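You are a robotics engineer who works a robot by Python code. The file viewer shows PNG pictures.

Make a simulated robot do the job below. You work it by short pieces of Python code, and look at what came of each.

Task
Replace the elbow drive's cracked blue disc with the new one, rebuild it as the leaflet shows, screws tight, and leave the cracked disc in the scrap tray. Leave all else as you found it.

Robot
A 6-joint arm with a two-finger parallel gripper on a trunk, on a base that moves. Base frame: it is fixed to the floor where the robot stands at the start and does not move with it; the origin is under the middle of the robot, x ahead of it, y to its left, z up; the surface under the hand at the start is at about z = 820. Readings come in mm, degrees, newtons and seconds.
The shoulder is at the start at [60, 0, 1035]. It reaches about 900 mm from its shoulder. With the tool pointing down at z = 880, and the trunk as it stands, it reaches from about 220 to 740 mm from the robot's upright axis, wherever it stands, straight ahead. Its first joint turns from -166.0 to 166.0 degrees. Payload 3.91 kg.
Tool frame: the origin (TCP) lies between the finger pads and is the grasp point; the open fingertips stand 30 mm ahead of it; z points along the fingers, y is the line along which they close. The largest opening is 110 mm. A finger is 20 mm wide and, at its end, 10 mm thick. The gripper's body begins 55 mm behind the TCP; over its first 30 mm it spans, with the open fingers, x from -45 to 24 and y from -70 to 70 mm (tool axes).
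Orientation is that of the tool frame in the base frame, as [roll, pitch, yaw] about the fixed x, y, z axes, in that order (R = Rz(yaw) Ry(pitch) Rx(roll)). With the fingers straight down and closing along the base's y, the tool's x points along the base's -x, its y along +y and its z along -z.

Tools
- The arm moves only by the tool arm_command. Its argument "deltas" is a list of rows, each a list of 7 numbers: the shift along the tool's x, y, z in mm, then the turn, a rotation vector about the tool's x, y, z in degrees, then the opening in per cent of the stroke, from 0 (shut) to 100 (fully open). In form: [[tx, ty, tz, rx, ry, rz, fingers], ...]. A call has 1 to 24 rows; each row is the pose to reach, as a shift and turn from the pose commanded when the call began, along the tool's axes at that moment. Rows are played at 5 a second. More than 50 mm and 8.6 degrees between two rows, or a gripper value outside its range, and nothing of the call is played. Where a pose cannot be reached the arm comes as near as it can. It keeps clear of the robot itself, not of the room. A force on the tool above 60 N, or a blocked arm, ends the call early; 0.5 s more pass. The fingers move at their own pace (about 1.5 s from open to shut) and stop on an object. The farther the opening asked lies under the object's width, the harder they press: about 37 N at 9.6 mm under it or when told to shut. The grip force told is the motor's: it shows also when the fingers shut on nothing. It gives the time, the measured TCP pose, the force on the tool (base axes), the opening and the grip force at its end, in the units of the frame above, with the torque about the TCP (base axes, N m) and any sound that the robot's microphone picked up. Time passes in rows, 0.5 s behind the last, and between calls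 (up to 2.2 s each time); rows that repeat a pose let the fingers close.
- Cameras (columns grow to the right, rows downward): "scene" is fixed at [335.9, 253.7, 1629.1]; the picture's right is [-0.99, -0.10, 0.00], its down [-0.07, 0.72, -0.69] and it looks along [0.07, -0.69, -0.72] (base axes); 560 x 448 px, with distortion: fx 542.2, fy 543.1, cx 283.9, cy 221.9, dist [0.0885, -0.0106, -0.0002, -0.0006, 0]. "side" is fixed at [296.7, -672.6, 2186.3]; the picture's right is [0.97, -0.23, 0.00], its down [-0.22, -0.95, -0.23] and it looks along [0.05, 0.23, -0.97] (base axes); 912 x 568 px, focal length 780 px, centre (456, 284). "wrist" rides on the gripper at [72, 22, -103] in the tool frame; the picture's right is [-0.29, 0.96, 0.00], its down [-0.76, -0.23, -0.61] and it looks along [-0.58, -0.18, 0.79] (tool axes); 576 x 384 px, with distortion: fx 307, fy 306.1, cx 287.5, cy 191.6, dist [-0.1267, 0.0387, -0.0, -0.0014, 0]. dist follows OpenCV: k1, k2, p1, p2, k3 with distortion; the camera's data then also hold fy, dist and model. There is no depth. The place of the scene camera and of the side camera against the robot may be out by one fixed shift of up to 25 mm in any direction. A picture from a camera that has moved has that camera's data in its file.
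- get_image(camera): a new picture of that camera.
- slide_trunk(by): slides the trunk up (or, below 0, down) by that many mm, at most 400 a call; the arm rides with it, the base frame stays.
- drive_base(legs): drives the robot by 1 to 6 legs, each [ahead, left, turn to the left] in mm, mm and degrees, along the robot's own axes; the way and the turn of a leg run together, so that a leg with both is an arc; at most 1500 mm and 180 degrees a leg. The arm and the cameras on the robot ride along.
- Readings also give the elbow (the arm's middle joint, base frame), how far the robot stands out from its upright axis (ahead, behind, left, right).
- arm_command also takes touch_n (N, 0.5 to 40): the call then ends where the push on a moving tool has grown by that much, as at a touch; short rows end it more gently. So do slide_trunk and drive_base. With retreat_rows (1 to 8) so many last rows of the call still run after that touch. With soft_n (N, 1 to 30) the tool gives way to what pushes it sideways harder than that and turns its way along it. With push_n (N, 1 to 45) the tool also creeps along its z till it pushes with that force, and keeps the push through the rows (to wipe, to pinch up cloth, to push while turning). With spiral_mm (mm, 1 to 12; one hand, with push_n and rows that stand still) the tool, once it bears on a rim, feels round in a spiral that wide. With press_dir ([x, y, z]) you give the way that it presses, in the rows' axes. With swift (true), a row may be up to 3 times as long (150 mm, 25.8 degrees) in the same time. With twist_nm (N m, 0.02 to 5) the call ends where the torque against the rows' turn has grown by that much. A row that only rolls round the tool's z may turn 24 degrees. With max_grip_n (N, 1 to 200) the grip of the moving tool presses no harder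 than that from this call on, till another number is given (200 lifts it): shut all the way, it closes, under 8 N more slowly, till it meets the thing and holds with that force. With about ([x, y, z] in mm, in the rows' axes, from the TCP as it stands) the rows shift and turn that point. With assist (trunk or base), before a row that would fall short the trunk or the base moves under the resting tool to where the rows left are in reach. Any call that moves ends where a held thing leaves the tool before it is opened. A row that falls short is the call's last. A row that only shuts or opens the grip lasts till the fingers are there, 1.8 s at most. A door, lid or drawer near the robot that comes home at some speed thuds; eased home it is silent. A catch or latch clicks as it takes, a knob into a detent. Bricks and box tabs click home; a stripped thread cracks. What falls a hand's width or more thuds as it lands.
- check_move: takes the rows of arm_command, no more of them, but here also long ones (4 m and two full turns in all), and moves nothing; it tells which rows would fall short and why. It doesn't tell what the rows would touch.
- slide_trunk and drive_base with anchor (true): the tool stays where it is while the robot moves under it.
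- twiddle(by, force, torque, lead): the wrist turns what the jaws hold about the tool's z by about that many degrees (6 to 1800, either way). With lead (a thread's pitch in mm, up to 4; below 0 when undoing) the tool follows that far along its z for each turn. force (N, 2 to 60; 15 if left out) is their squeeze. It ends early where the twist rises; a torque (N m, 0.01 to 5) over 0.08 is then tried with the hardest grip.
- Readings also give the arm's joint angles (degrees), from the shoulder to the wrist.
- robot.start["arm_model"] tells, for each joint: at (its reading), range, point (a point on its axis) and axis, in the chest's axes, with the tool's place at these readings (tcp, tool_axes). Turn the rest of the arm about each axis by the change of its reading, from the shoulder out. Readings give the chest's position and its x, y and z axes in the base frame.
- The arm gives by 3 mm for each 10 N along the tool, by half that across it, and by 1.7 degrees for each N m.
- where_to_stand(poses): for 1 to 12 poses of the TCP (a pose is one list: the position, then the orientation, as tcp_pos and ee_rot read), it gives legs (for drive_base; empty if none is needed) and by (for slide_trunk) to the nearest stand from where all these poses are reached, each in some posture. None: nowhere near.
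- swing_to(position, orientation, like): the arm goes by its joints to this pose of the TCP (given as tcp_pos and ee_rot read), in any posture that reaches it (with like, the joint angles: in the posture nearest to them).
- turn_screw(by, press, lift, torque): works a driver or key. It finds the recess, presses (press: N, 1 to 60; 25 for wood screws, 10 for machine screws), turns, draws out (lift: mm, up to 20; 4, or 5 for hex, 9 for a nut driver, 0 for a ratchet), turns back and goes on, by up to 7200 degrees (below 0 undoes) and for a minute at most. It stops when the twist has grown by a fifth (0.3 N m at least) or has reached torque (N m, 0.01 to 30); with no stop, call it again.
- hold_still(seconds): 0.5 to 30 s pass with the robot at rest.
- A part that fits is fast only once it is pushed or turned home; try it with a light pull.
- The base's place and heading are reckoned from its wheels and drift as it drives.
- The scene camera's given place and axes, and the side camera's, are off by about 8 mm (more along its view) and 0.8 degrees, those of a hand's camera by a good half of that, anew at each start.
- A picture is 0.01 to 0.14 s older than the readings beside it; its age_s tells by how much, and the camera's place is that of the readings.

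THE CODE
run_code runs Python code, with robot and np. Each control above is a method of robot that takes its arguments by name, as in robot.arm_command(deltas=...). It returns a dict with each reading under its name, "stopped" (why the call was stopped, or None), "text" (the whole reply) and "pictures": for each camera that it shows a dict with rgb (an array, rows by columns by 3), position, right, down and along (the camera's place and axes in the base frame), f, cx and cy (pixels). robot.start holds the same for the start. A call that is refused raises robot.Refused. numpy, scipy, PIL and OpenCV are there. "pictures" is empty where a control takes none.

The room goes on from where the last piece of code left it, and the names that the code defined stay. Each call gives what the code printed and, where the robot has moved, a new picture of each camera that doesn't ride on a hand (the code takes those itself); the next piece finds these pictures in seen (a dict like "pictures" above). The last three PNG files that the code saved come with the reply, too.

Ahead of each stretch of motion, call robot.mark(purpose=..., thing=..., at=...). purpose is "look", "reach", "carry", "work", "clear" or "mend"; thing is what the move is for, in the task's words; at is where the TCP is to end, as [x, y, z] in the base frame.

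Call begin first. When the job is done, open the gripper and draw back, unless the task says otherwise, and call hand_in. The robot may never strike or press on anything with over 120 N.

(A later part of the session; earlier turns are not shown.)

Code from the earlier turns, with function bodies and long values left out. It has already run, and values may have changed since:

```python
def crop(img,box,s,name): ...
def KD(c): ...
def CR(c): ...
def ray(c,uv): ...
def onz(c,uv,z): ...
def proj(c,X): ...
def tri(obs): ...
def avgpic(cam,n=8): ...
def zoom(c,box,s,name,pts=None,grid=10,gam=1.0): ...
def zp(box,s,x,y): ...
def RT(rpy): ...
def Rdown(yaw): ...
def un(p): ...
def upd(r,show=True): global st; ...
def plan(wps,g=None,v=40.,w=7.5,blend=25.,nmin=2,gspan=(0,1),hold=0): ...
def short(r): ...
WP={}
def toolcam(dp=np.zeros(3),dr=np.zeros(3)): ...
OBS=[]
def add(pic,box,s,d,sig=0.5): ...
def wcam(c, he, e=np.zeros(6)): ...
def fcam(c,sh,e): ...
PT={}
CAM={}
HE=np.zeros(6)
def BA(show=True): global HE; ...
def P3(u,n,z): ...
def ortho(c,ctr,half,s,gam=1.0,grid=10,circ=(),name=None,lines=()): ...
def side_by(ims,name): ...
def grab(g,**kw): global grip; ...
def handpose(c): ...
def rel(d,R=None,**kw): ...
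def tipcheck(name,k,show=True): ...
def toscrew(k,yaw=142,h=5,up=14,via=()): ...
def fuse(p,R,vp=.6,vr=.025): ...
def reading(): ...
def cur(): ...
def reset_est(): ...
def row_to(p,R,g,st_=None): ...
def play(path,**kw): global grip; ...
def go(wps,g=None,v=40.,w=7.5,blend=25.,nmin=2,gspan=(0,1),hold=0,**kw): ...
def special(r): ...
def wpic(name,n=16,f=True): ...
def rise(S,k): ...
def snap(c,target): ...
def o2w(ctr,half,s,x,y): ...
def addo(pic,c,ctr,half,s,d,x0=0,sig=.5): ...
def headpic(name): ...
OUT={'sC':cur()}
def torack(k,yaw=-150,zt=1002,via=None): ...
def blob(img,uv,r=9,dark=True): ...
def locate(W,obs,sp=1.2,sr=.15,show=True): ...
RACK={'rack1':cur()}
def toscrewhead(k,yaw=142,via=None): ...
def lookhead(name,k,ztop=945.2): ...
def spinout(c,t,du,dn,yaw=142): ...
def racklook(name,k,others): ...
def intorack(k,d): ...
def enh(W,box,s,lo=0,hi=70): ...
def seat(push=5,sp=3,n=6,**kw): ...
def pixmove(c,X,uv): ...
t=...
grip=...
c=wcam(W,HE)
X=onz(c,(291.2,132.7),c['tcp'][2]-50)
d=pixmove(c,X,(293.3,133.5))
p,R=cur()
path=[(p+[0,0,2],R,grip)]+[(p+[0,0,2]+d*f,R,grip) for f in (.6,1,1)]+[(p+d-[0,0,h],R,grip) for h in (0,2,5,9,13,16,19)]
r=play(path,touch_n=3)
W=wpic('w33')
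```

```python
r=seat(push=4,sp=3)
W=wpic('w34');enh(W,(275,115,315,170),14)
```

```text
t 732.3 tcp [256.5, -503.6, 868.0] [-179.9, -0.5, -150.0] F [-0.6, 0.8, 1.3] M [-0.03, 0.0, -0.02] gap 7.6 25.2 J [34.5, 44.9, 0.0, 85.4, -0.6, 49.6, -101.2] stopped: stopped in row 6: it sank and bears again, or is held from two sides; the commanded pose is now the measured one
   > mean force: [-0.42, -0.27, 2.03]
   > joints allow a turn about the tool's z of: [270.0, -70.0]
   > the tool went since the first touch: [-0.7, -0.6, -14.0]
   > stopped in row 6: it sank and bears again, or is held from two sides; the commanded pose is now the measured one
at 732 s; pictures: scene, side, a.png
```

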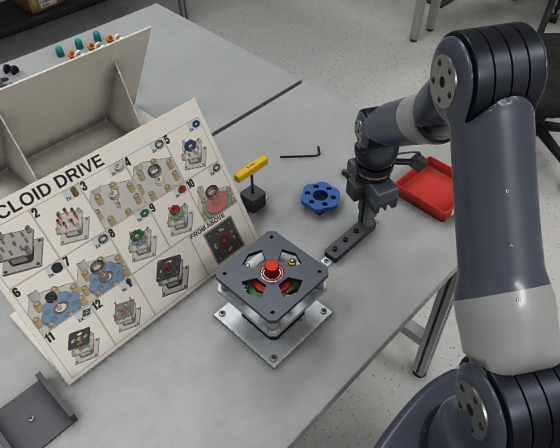

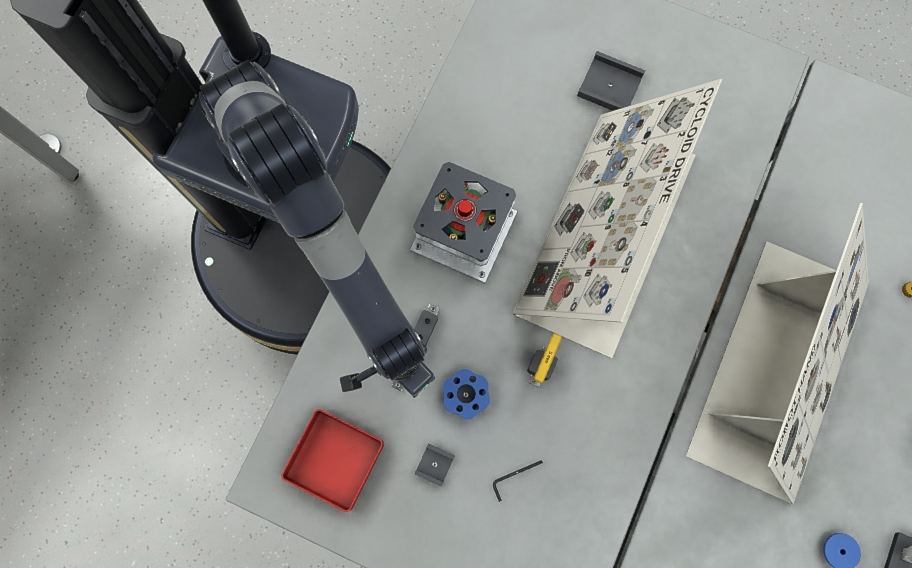

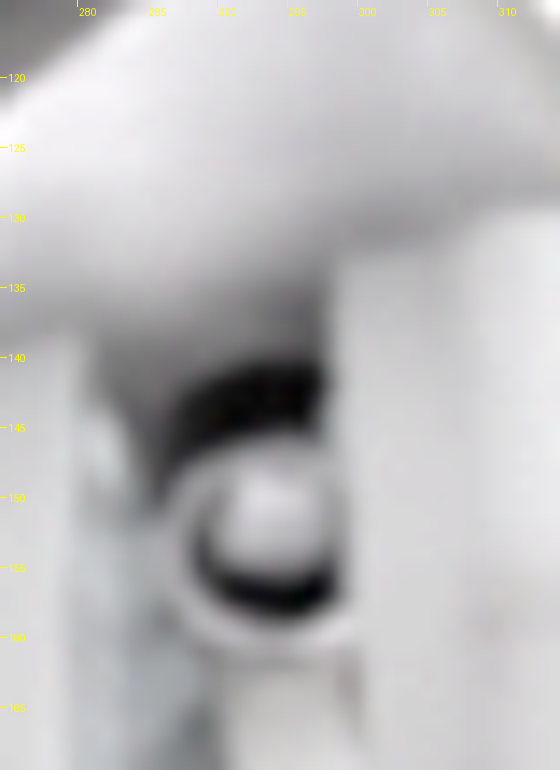

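```python
RACK['rack4']=cur()
add('w31',(100,0),2.5,dict(rackbolt2=(420,231)),.5);OBS.append(('w31','rack4',(297,134.3),.6))
BA(False)
CTR=np.mean([PT[k] for k in ('sA','sB','sC','sD')],0);print(HE,CTR,un(CTR),[un(PT[k]) for k in ('wLa','wNa','wSir','hub')])
p,R=cur()
robot.mark(purpose='clear',thing='cover screw in the rack',at=[float(p[0]),float(p[1]),900]);grab(19)
robot.mark(purpose='reach',thing='cover',at=[float(CTR[0]),float(CTR[1]),967])
go([(p+[0,0,25],None),(P3(-130,510,1000),Rdown(-180)),(np.r_[CTR[:2],1012],Rdown(142)),(np.r_[CTR[:2],990],None)],g=53,gspan=(.25,1),v=38,blend=12,hold=2,max_grip_n=200)
W=wpic('w35');c=wcam(W,HE)
zoom(W,(100,0,476,280),3.5,'a.png',grid=20,pts=proj(c,[PT[k] for k in PT if k[0]=='w']),gam=.7)
```

```text
[ 2.58 -2.59 -0.29 -0.12 -0.06  0.21] [ 420.12 -280.84  943.96] [ 37.35 503.96 943.96] [array([ 92.44, 504.23, 939.69]), array([ 37.27, 559.8 , 939.28]), array([ 26.17, 479.34, 939.37]), array([ 36.98, 503.72, 958.26])]
t 732.9 tcp [257.4, -504.9, 866.7] [180.0, -0.5, -150.0] F [0.4, 0.9, 0.1] M [0.02, -0.01, -0.03] gap 21.0 0.1 J [34.5, 44.9, 0.0, 85.4, -0.6, 49.6, -101.1] stopped: None
   > mean force: [-0.11, 0.17, 1.04]
   > joints allow a turn about the tool's z of: [270.0, -70.0]
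t 736.0 tcp [419.6, -281.2, 988.5] [179.8, -0.1, 142.0] F [0.1, 0.1, -1.4] M [0.01, -0.01, 0.05] gap 58.4 0.0 J [-0.8, 21.6, 0.0, 97.5, 0.1, 60.9, 1.8] stopped: None
   > mean force: [0.45, -0.05, -0.2]
   > joints allow a turn about the tool's z of: [170.0, -170.0]
   reading-aim [-0.52 -0.36 -1.5 ] [ 0.22 -0.04 -0.  ]
at 736 s; pictures: scene, side, a.png
```

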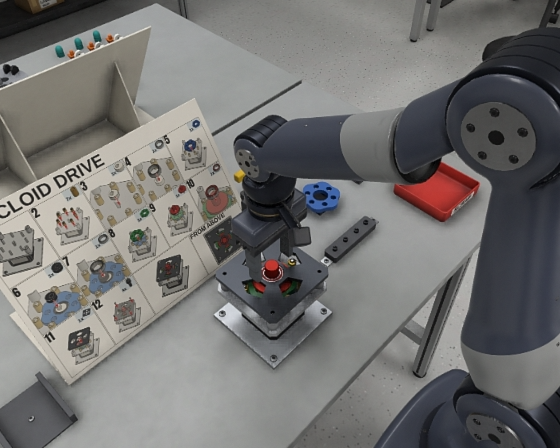

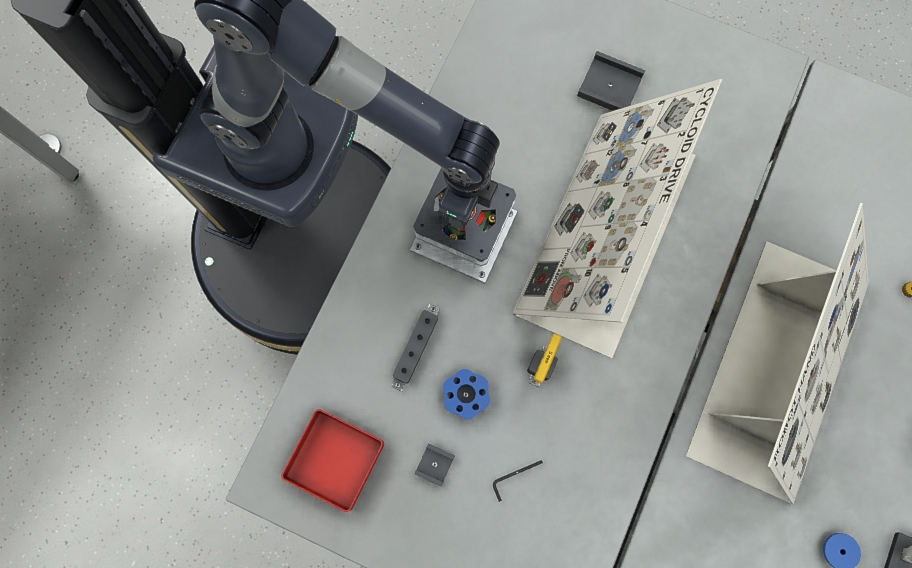

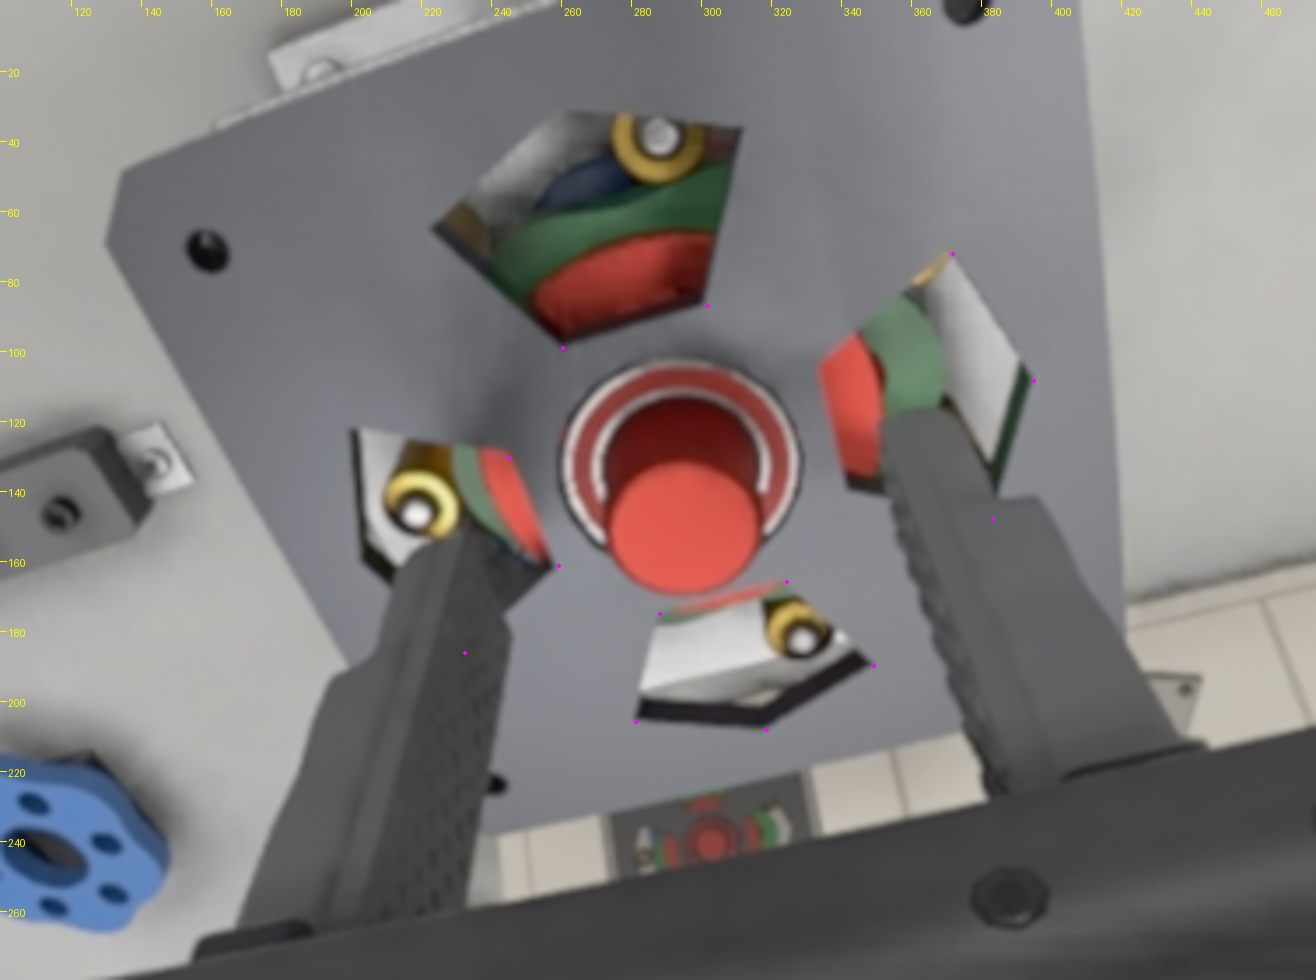

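```python
add('w35',(100,0),3.5,dict(wSil=(703,302),wSir=(562,344),wLb=(949,252),wLa=(1031,377),wRib=(507,450),wRit=(555,567),wNl=(873,663),wNa=(766,727),wNr=(635,718),holeD=(207,251),rackbolt=(153,464)),.5)
r=go([(np.r_[CTR[:2]-[0.1,0],975],Rdown(142)),(np.r_[CTR[:2]-[0.1,0],966.5],None)],v=5,blend=1,touch_n=4)
if not r['stopped']: grab(0)
W=wpic('w36');c=wcam(W,HE)
zoom(W,(100,0,476,280),3.5,'a.png',grid=20,gam=.7)
```

```text
t 737.9 tcp [420.6, -279.3, 965.9] [-179.7, 0.3, 142.1] F [-0.7, 0.2, -0.7] M [0.01, -0.01, 0.01] gap 58.4 0.0 J [-1.3, 23.6, 0.0, 99.5, -0.3, 56.7, 2.4] stopped: None
   > joints allow a turn about the tool's z of: [170.0, -170.0]
   reading-aim [ 0.58  1.54 -0.6 ] [-0.42 -0.05  0.1 ]
t 739.6 tcp [419.1, -280.5, 965.1] [-179.6, 0.1, 142.1] F [-0.6, -0.4, 0.2] M [-0.01, 0.1, 0.03] gap 48.9 36.2 J [-1.1, 23.7, 0.0, 99.5, -0.4, 56.7, 2.3] stopped: None
   > mean force: [-0.12, 0.08, -0.04]
   > joints allow a turn about the tool's z of: [170.0, -170.0]
at 740 s; pictures: scene, side, a.png
```

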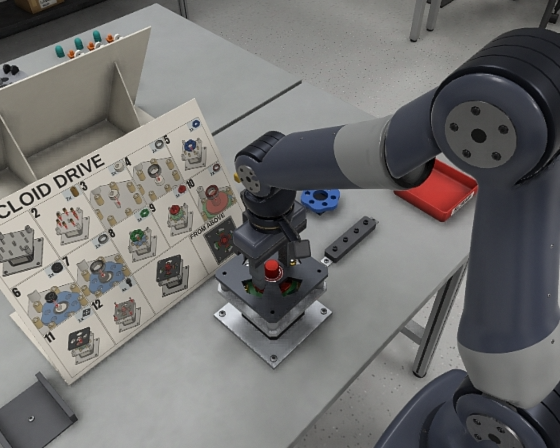

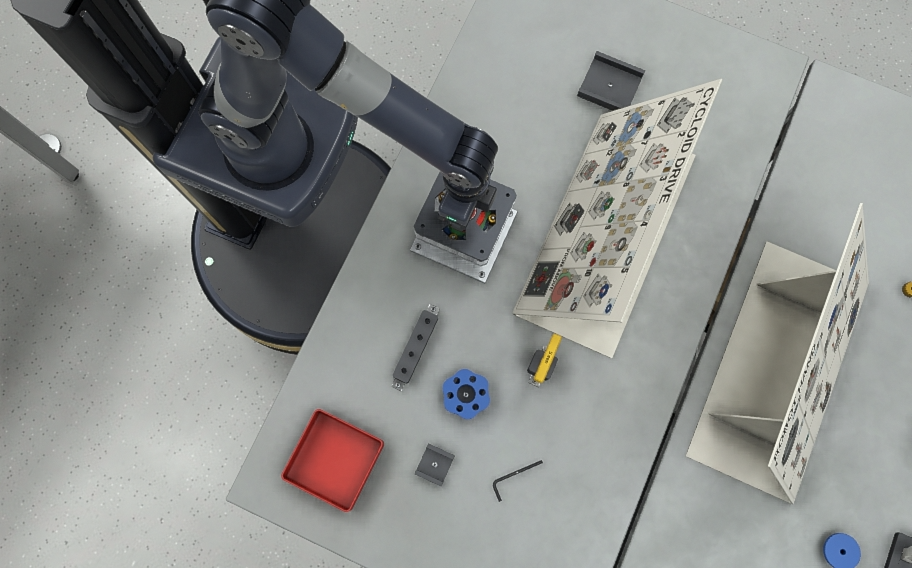

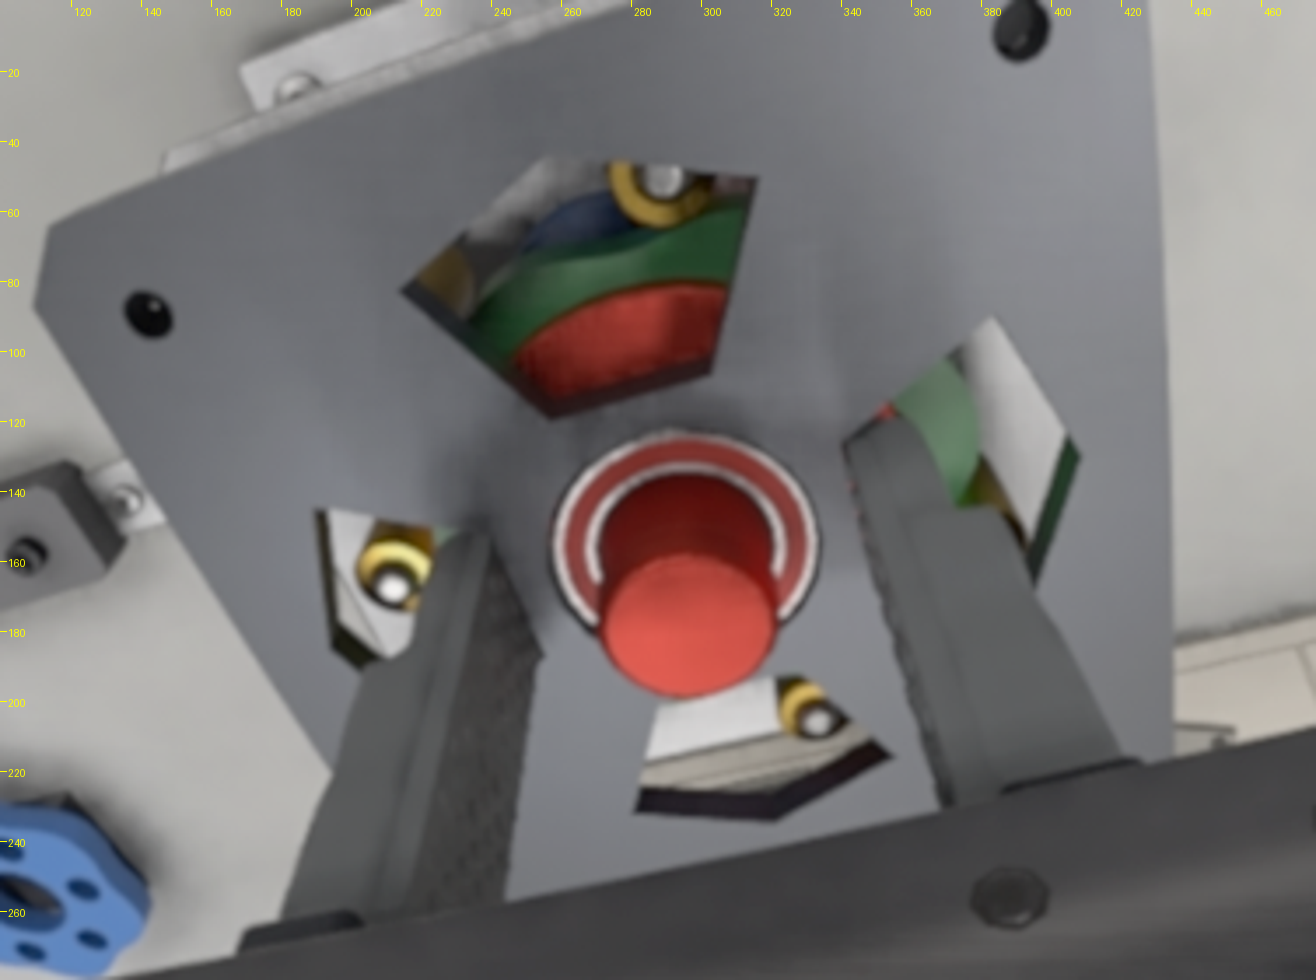

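```python
COVER0=cur()
robot.mark(purpose='carry',thing='cover to the bench',at=[float(x) for x in P3(225,500,852)])
r=rel([0,0,12],v=3,touch_n=20)
W=wpic('w37');c=wcam(W,HE)
zoom(W,(100,0,476,280),3.5,'a.png',grid=20,gam=.7)
S=avgpic('scene');zoom(S,(200,210,345,370),6,'b.png',gam=.7)
```

```text
t 741.4 tcp [420.4, -281.9, 978.9] [-179.6, 0.2, 142.1] F [0.4, 1.4, -2.3] M [-0.02, 0.0, -0.01] gap 48.9 36.8 J [-1.1, 22.4, 0.0, 98.4, -0.4, 59.0, 2.3] stopped: None
   > joints allow a turn about the tool's z of: [170.0, -170.0]
   reading-aim [ 0.28 -1.44  0.68] [-0.28  0.11  0.08]
at 741 s; pictures: scene, side, a.png, b.png
```

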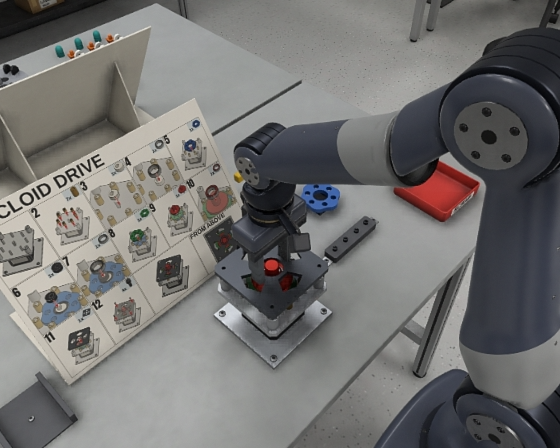

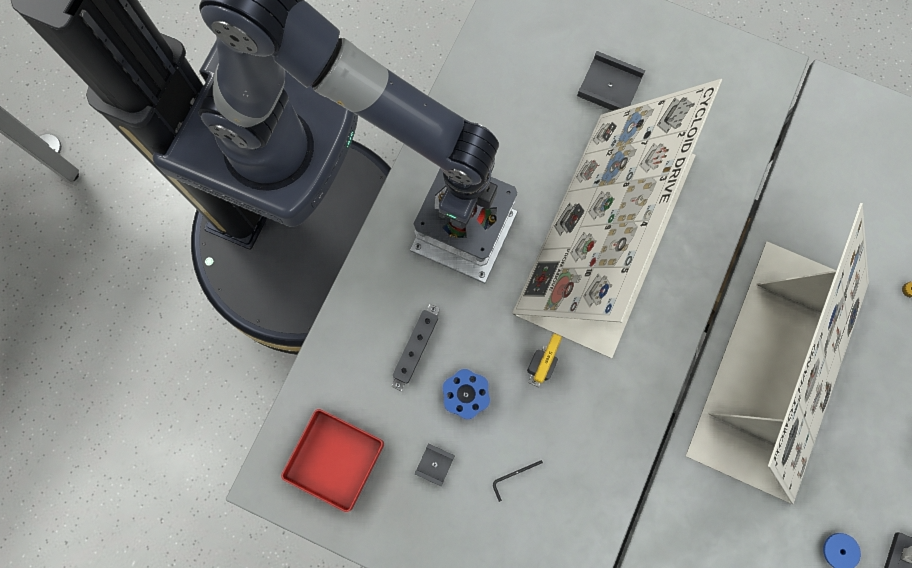

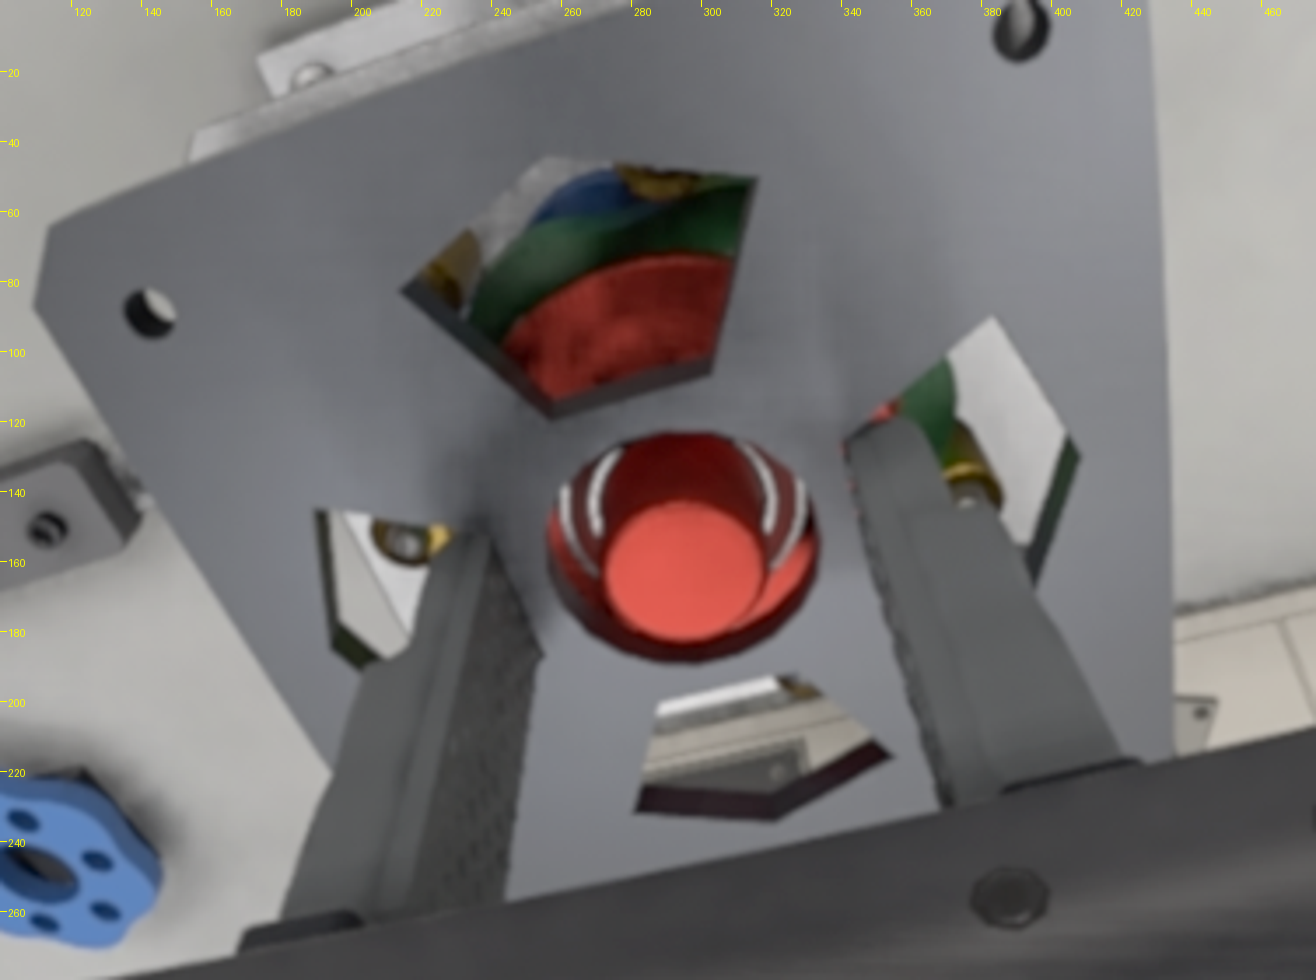

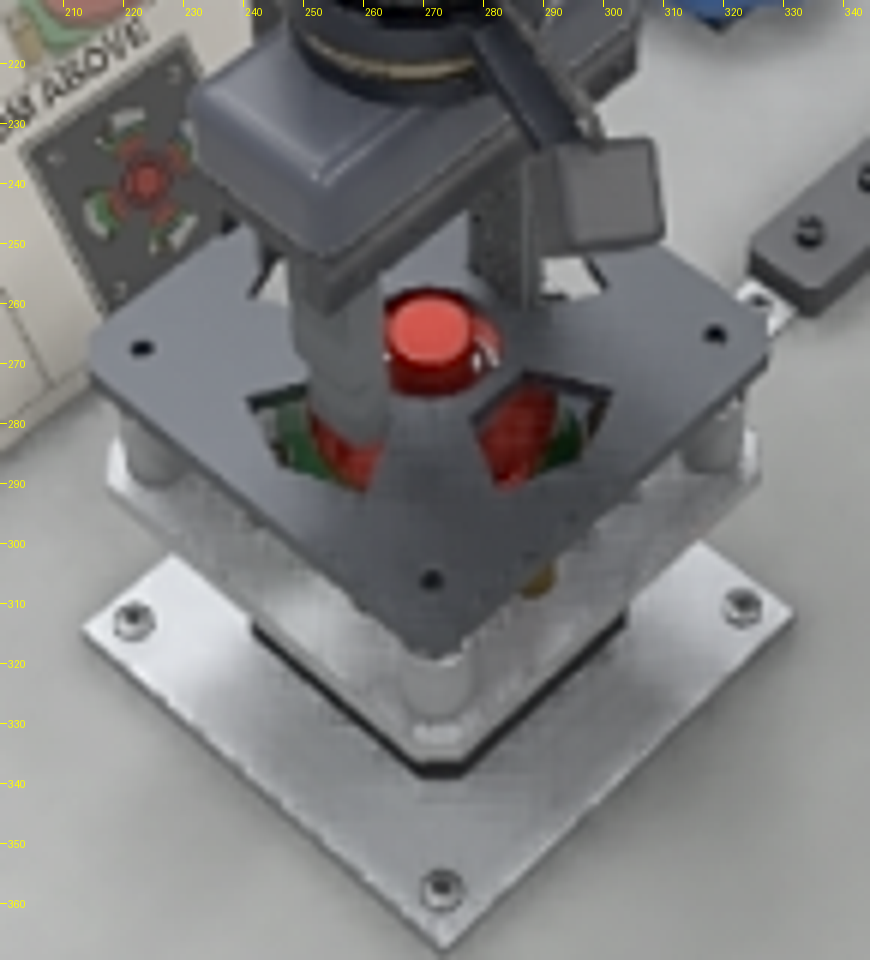

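```python
p,R=cur();q=P3(250,500,866)
go([(np.r_[p[:2],1012],None),(P3(200,502,1012),None),(q+[0,0,60],None),(q,None)],v=32,blend=18)
r=go([(np.r_[q[:2],846],None)],v=3,touch_n=4)
W=wpic('w38');zoom(W,(100,0,476,280),3.5,'a.png',grid=20,gam=.7)
```

```text
t 744.5 tcp [549.3, -109.1, 865.1] [-179.6, 0.2, 142.1] F [0.0, -0.6, -2.7] M [-0.02, -0.01, -0.02] gap 48.9 37.3 J [-30.0, 42.1, 0.0, 91.8, -0.5, 46.2, 31.3] stopped: None
   > joints allow a turn about the tool's z of: [140.0, -200.0]
   reading-aim [ 1.38  1.73 -0.9 ] [-0.18  0.09  0.05]
t 746.7 tcp [547.1, -110.3, 853.3] [-179.6, 0.1, 142.1] F [-1.0, -1.0, -1.4] M [0.07, -0.06, 0.06] gap 48.9 36.9 J [-29.9, 43.6, 0.0, 92.2, -0.5, 44.2, 31.2] stopped: stopped in row 8: the force on the tool changed by as much as was asked; the commanded pose now lies on the row's line, as far along as the tool got
   > joints allow a turn about the tool's z of: [140.0, -200.0]
   > stopped in row 8: the force on the tool changed by as much as was asked; the commanded pose now lies on the row's line, as far along as the tool got
at 747 s; pictures: scene, side, a.png
```

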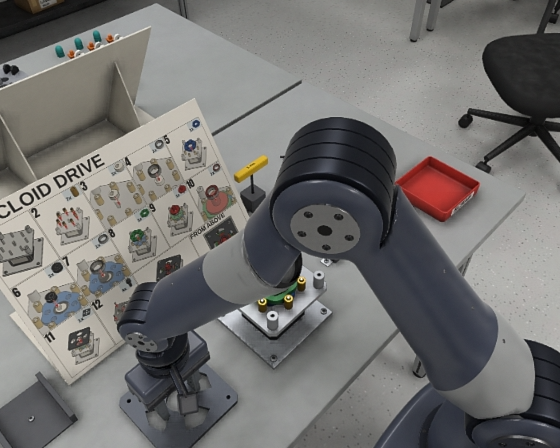

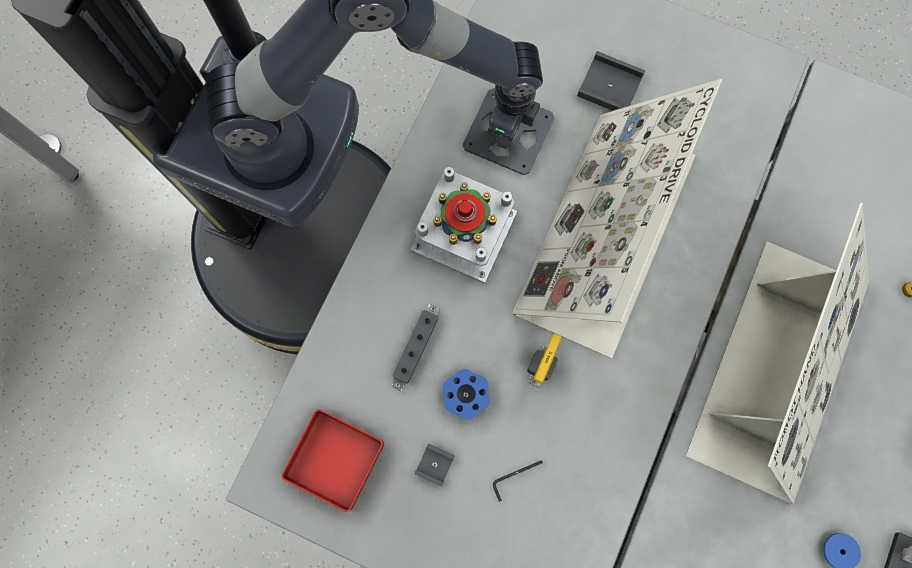

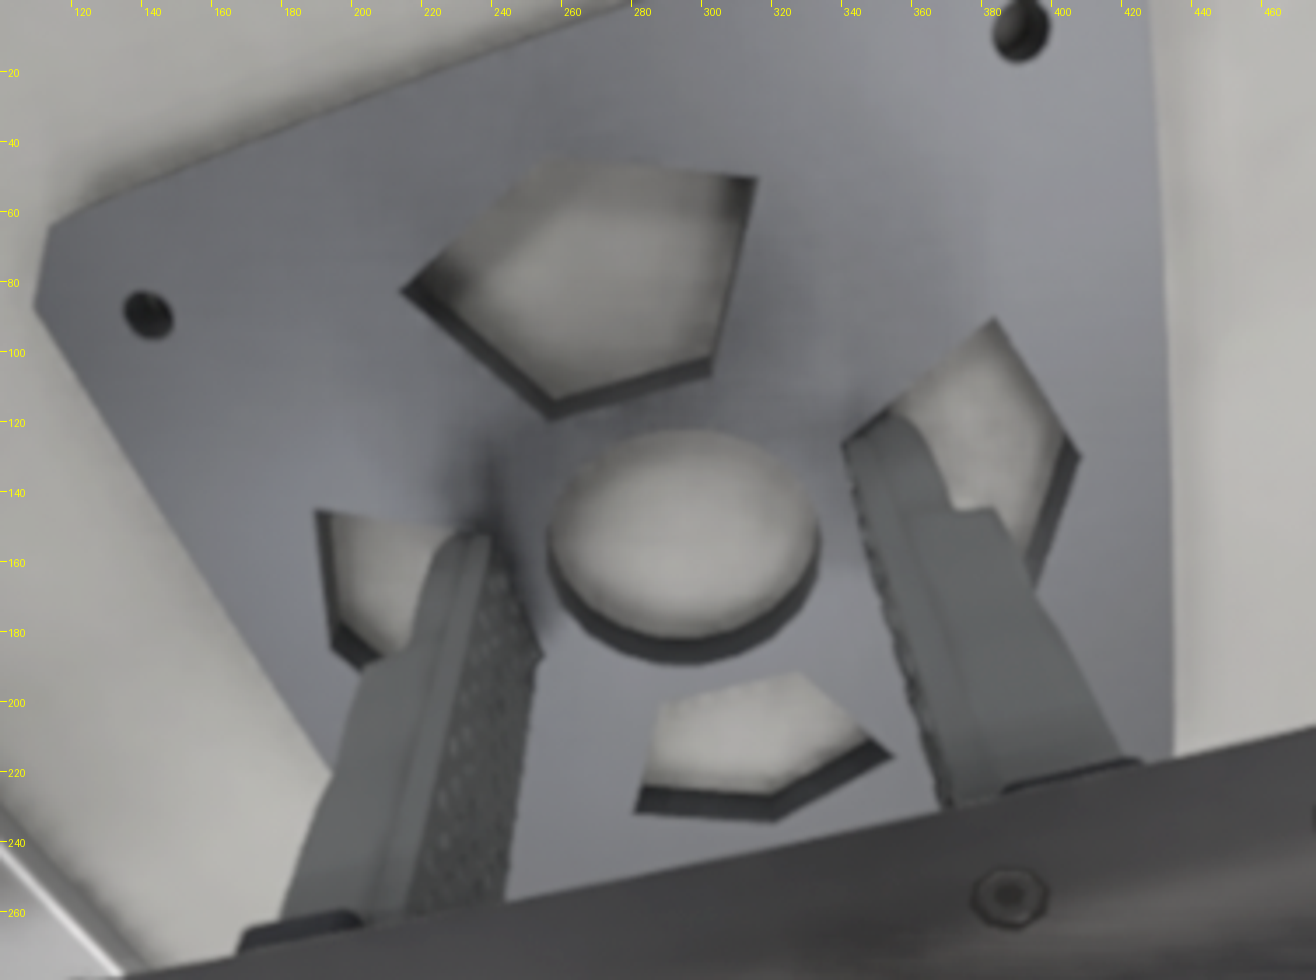

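```python
COVER1=cur();D38=avgpic('side',16)
p,R=cur();robot.mark(purpose='clear',thing='cover',at=[float(p[0]),float(p[1]),900]);grab(53)
robot.mark(purpose='reach',thing='red output hub',at=[float(CTR[0]),float(CTR[1]),973])
go([(p+[0,0,40],None),(P3(170,502,1010),None),(np.r_[CTR[:2],1030],Rdown(142)),(np.r_[CTR[:2],1015],None)],g=75,gspan=(.25,1),v=38,blend=18)
W=wpic('w39');c=wcam(W,HE)
zoom(W,(130,0,450,240),4.5,'a.png',grid=20,gam=.8)
cs=dict(CAM['side'],rgb=D38['rgb'])
side_by([ortho(cc,np.r_[CTR[:2],930],70,6,gam=.8) for cc in (cs,c)],'b.png')
```

```text
t 747.2 tcp [547.6, -111.0, 851.6] [-179.6, 0.1, 142.0] F [0.4, 0.7, 0.0] M [0.03, 0.0, -0.02] gap 57.8 0.0 J [-29.8, 43.6, 0.0, 92.1, -0.5, 44.3, 31.1] stopped: None
   > mean force: [-0.16, -0.11, -0.36]
   > joints allow a turn about the tool's z of: [140.0, -200.0]
t 750.1 tcp [420.4, -282.7, 1011.9] [179.7, -0.3, 142.1] F [-0.1, 0.8, -0.1] M [0.0, 0.01, -0.01] gap 83.2 0.0 J [-0.7, 19.9, 0.0, 95.3, 0.3, 65.2, 1.5] stopped: None
   > joints allow a turn about the tool's z of: [170.0, -170.0]
   reading-aim [ 0.28 -1.86 -3.1 ] [0.42 0.05 0.1 ]
at 750 s; pictures: scene, side, a.png, b.png
```

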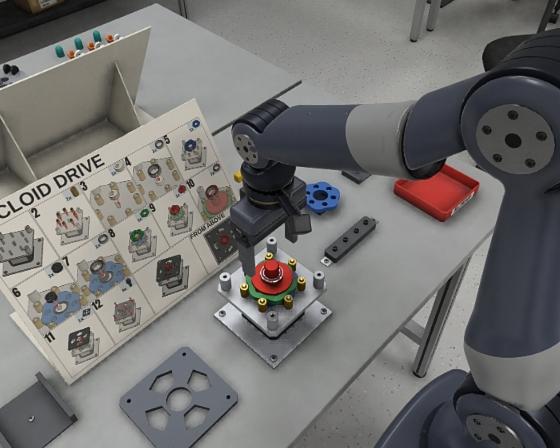

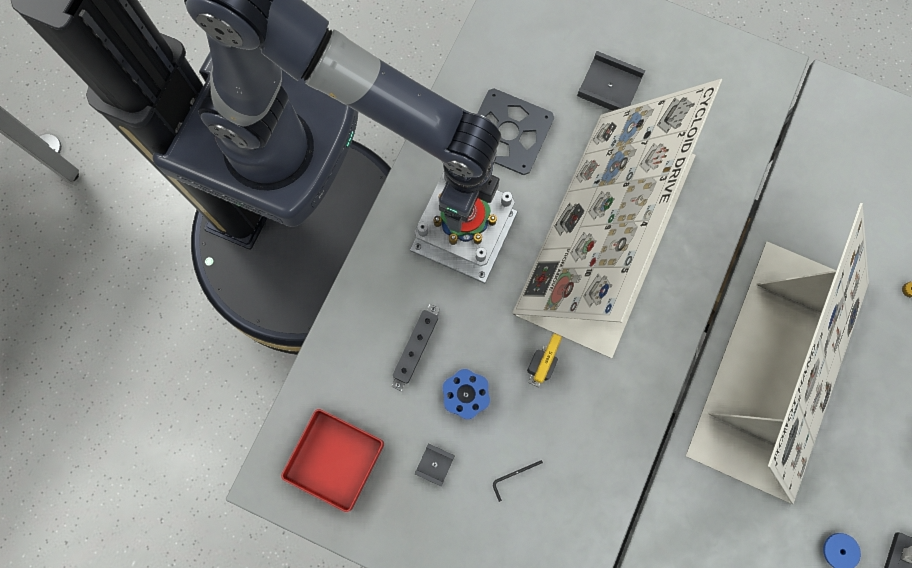

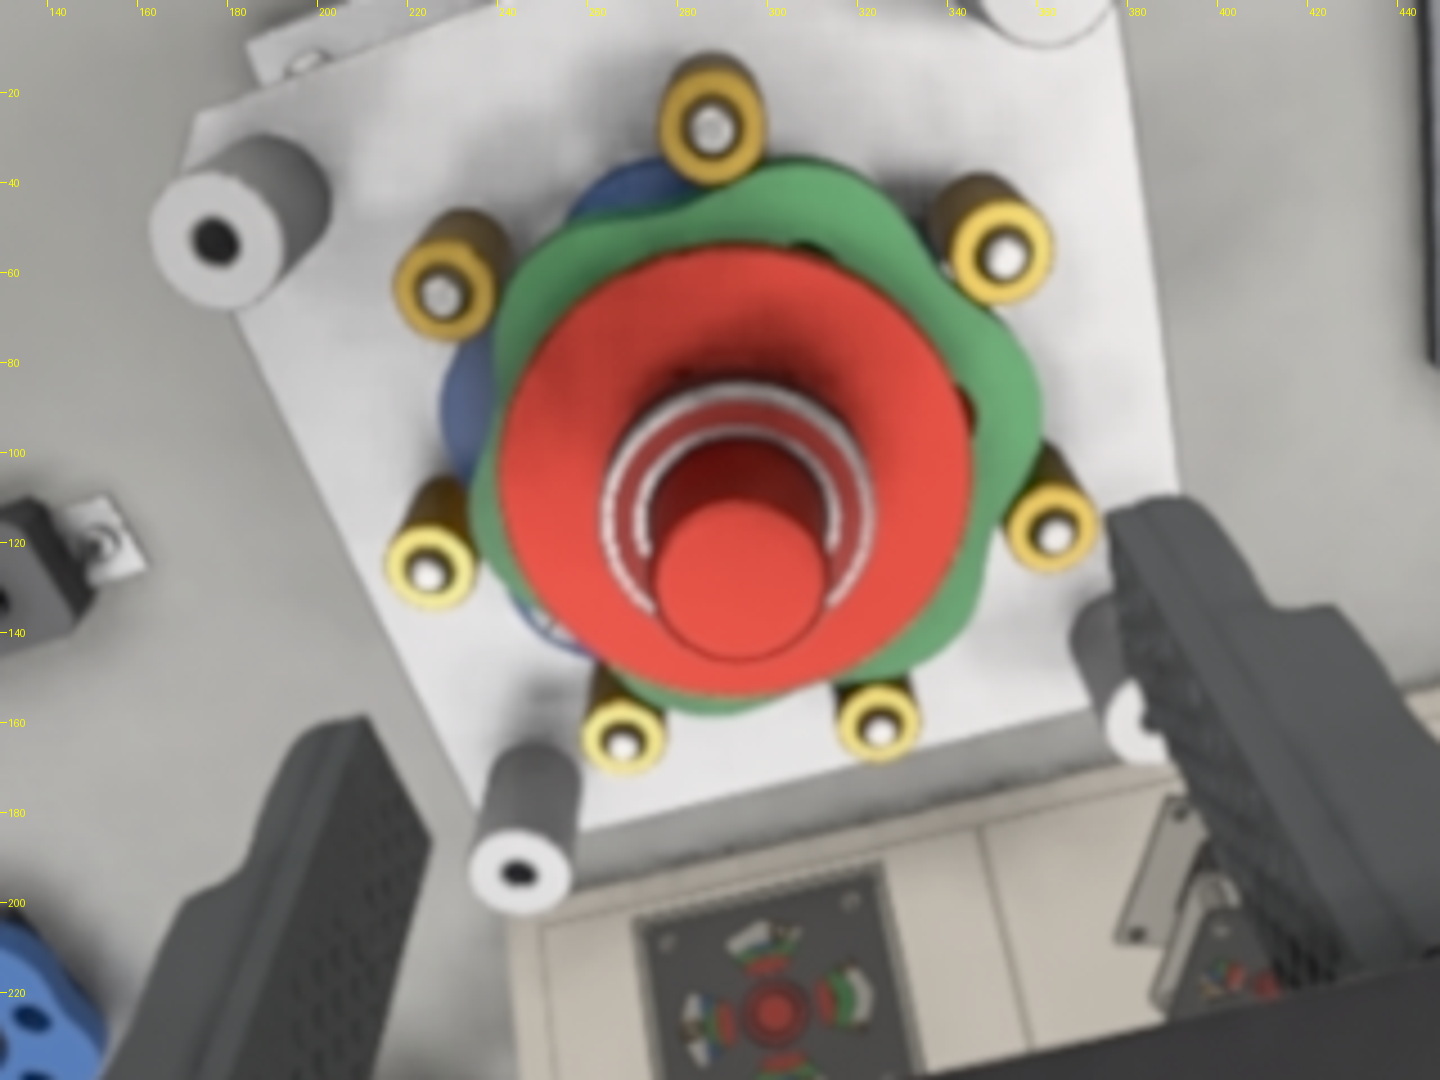

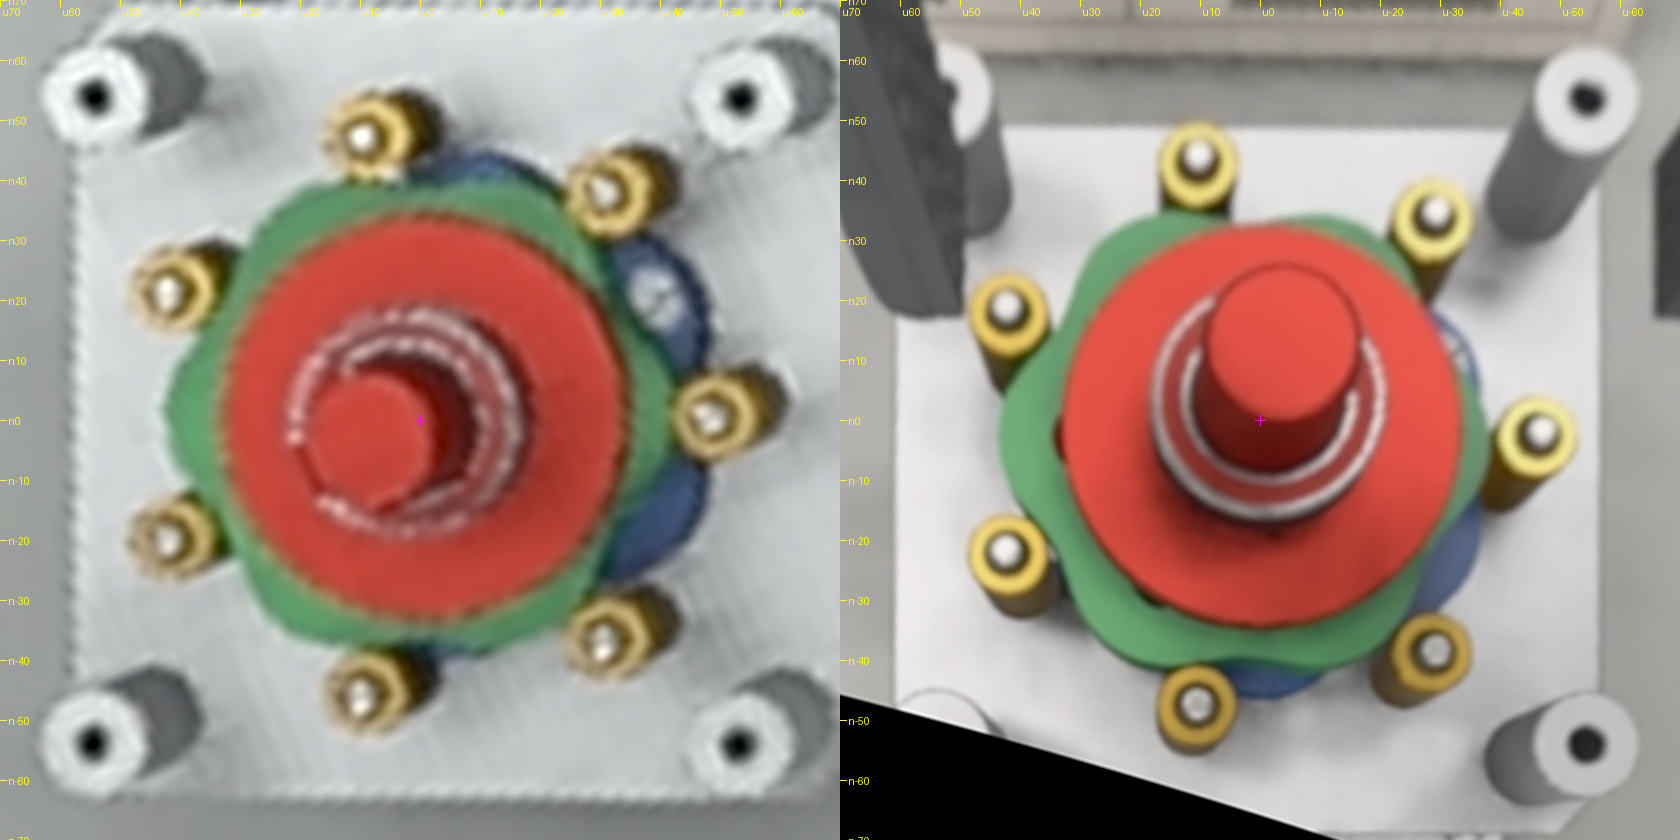

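```python
add('w39',(130,0),4.5,dict(P0=(427,575),P1=(622,746),P2=(881,733),P3=(1055,536),P4=(1006,259),P5=(711,130),P6=(440,296),qD=(216,242),qC=(519,873),rackbolt=(98,543),hub=(738,580)),.4)
addo('side',cs,np.r_[CTR[:2],930],70,6,dict(P0=(709,418),P1=(604,192),P2=(362,137),P3=(168,292),P4=(168,541),P5=(360,698),P6=(603,644),qB=(95,96),qC=(741,99),qA=(93,743),qD=(739,746)),0,.4)
add('w35',(100,0),3.5,dict(P0=(416,513),P2=(801,640),P5=(659,135)),.4)
add('w15',(100,0),3,dict(P0=(698,113),P2=(899,425)),.4)
add('w16',(200,0),4,dict(P0=(542,160),P2=(831,610)),.4)
S39=avgpic('scene',16);zoom(S39,(210,225,335,345),9,'a.png',gam=.8)
```

```text
at 750 s; pictures: a.png
```

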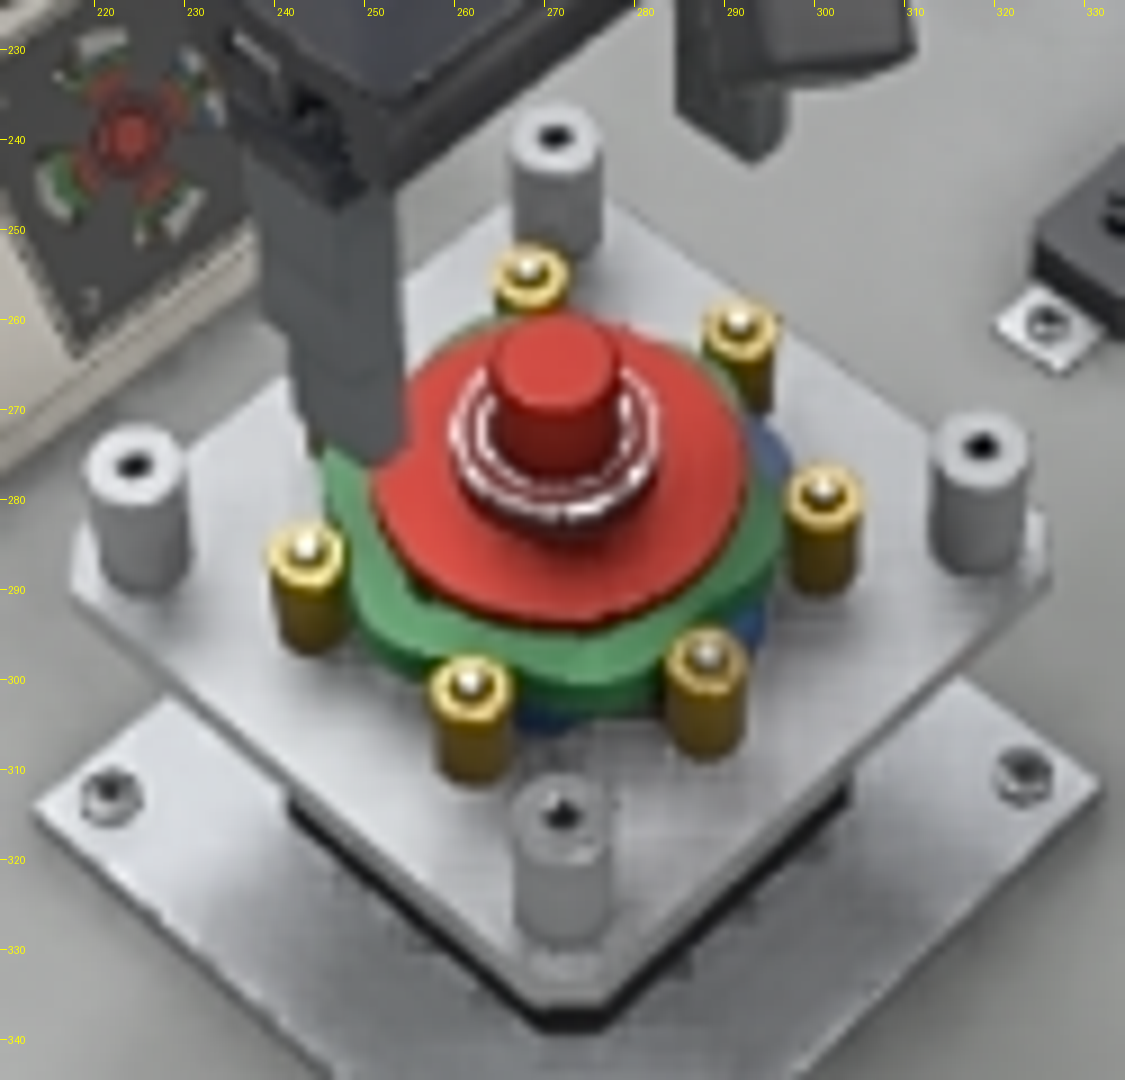

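```python
import time
add('scene',(210,225),9,dict(P0=(739,320),P1=(529,268),P4=(306,545),P5=(470,680),P6=(706,652),qC=(554,136),qB=(134,466),qD=(981,446),qA=(562,816)),.4)
add('scene',(210,225),9,dict(P6=(824,489),P5=(706,652),P4=(470,680),P3=(306,545)),.4)
t0=time.time();BA(False);print(time.time()-t0,HE)
for k in ['P%d'%i for i in range(7)]+['qA','qB','qC','qD','hub']: 
    v=un(PT[k]);print(k,v, [np.round(proj(CAM[o[0]],PT[k])[0]-o[2],1).tolist() for o in OBS if o[1]==k])
Q=np.array([un(PT[k]) for k in ('qA','qB','qC','qD')]);PP=np.array([un(PT['P%d'%i]) for i in range(7)])
print(Q.mean(0),PP.mean(0),np.linalg.norm(PP[:,:2]-PP.mean(0)[:2],axis=1),np.degrees(np.arctan2(PP[:,1]-PP[:,1].mean(),-(PP[:,0]-PP[:,0].mean())))%360-np.arange(7)*360/7)
print(CAM['w39']['tcp'])
```

```text
79.88468790054321 [ 2.6  -2.54 -0.29 -0.1  -0.06  0.18]
P0 [-10.75 503.83 927.3 ] [[0.1, 0.2], [-0.1, 0.2], [-0.0, -0.1], [0.2, -0.2], [-0.1, 0.1], [0.1, 0.0]]
P1 [  7.04 541.16 926.78] [[0.1, 0.1], [-0.3, 0.1], [-0.0, 0.1]]
P2 [ 47.43 550.66 926.97] [[-0.2, -0.1], [-0.1, 0.2], [0.1, -0.2], [0.2, -0.1], [-0.2, 0.4]]
P3 [ 79.9  524.71 927.34] [[0.0, 0.1], [-0.1, 0.0], [0.1, 0.2]]
P4 [ 80.1  483.48 927.36] [[-0.0, -0.1], [0.1, -0.0], [-0.0, -0.1]]
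P5 [ 47.77 457.4  927.72] [[0.4, -0.1], [0.1, 0.1], [-0.3, 0.0], [0.1, -0.1]]
P6 [  7.26 466.38 927.58] [[0.0, -0.1], [0.1, 0.1], [0.0, -0.1]]
qA [ 91.01 450.3  931.65] [[0.0, -0.0], [0.0, 0.0]]
qB [ 90.77 557.84 931.42] [[-0.0, 0.0], [-0.0, -0.0]]
qC [-16.75 557.35 931.29] [[0.0, 0.2], [-0.1, 0.0], [0.1, 0.3]]
qD [-16.46 450.08 931.88] [[-0.1, -0.0], [0.1, 0.0], [-0.1, 0.0]]
hub [ 36.77 503.58 958.54] [[0.2, -0.0], [-0.3, -0.1], [0.2, 0.3], [-0.3, 0.4], [-0.1, -0.3]]
[ 37.14 503.9  931.56] [ 36.97 503.95 927.29] [47.71 47.75 47.88 47.69 47.74 47.78 47.9 ] [359.86  -0.23  -0.23  -0.09  -0.34  -0.21  -0.24]
[ 420.48 -283.04 1012.12]
at 750 s; pictures: none, as the robot has not moved
```

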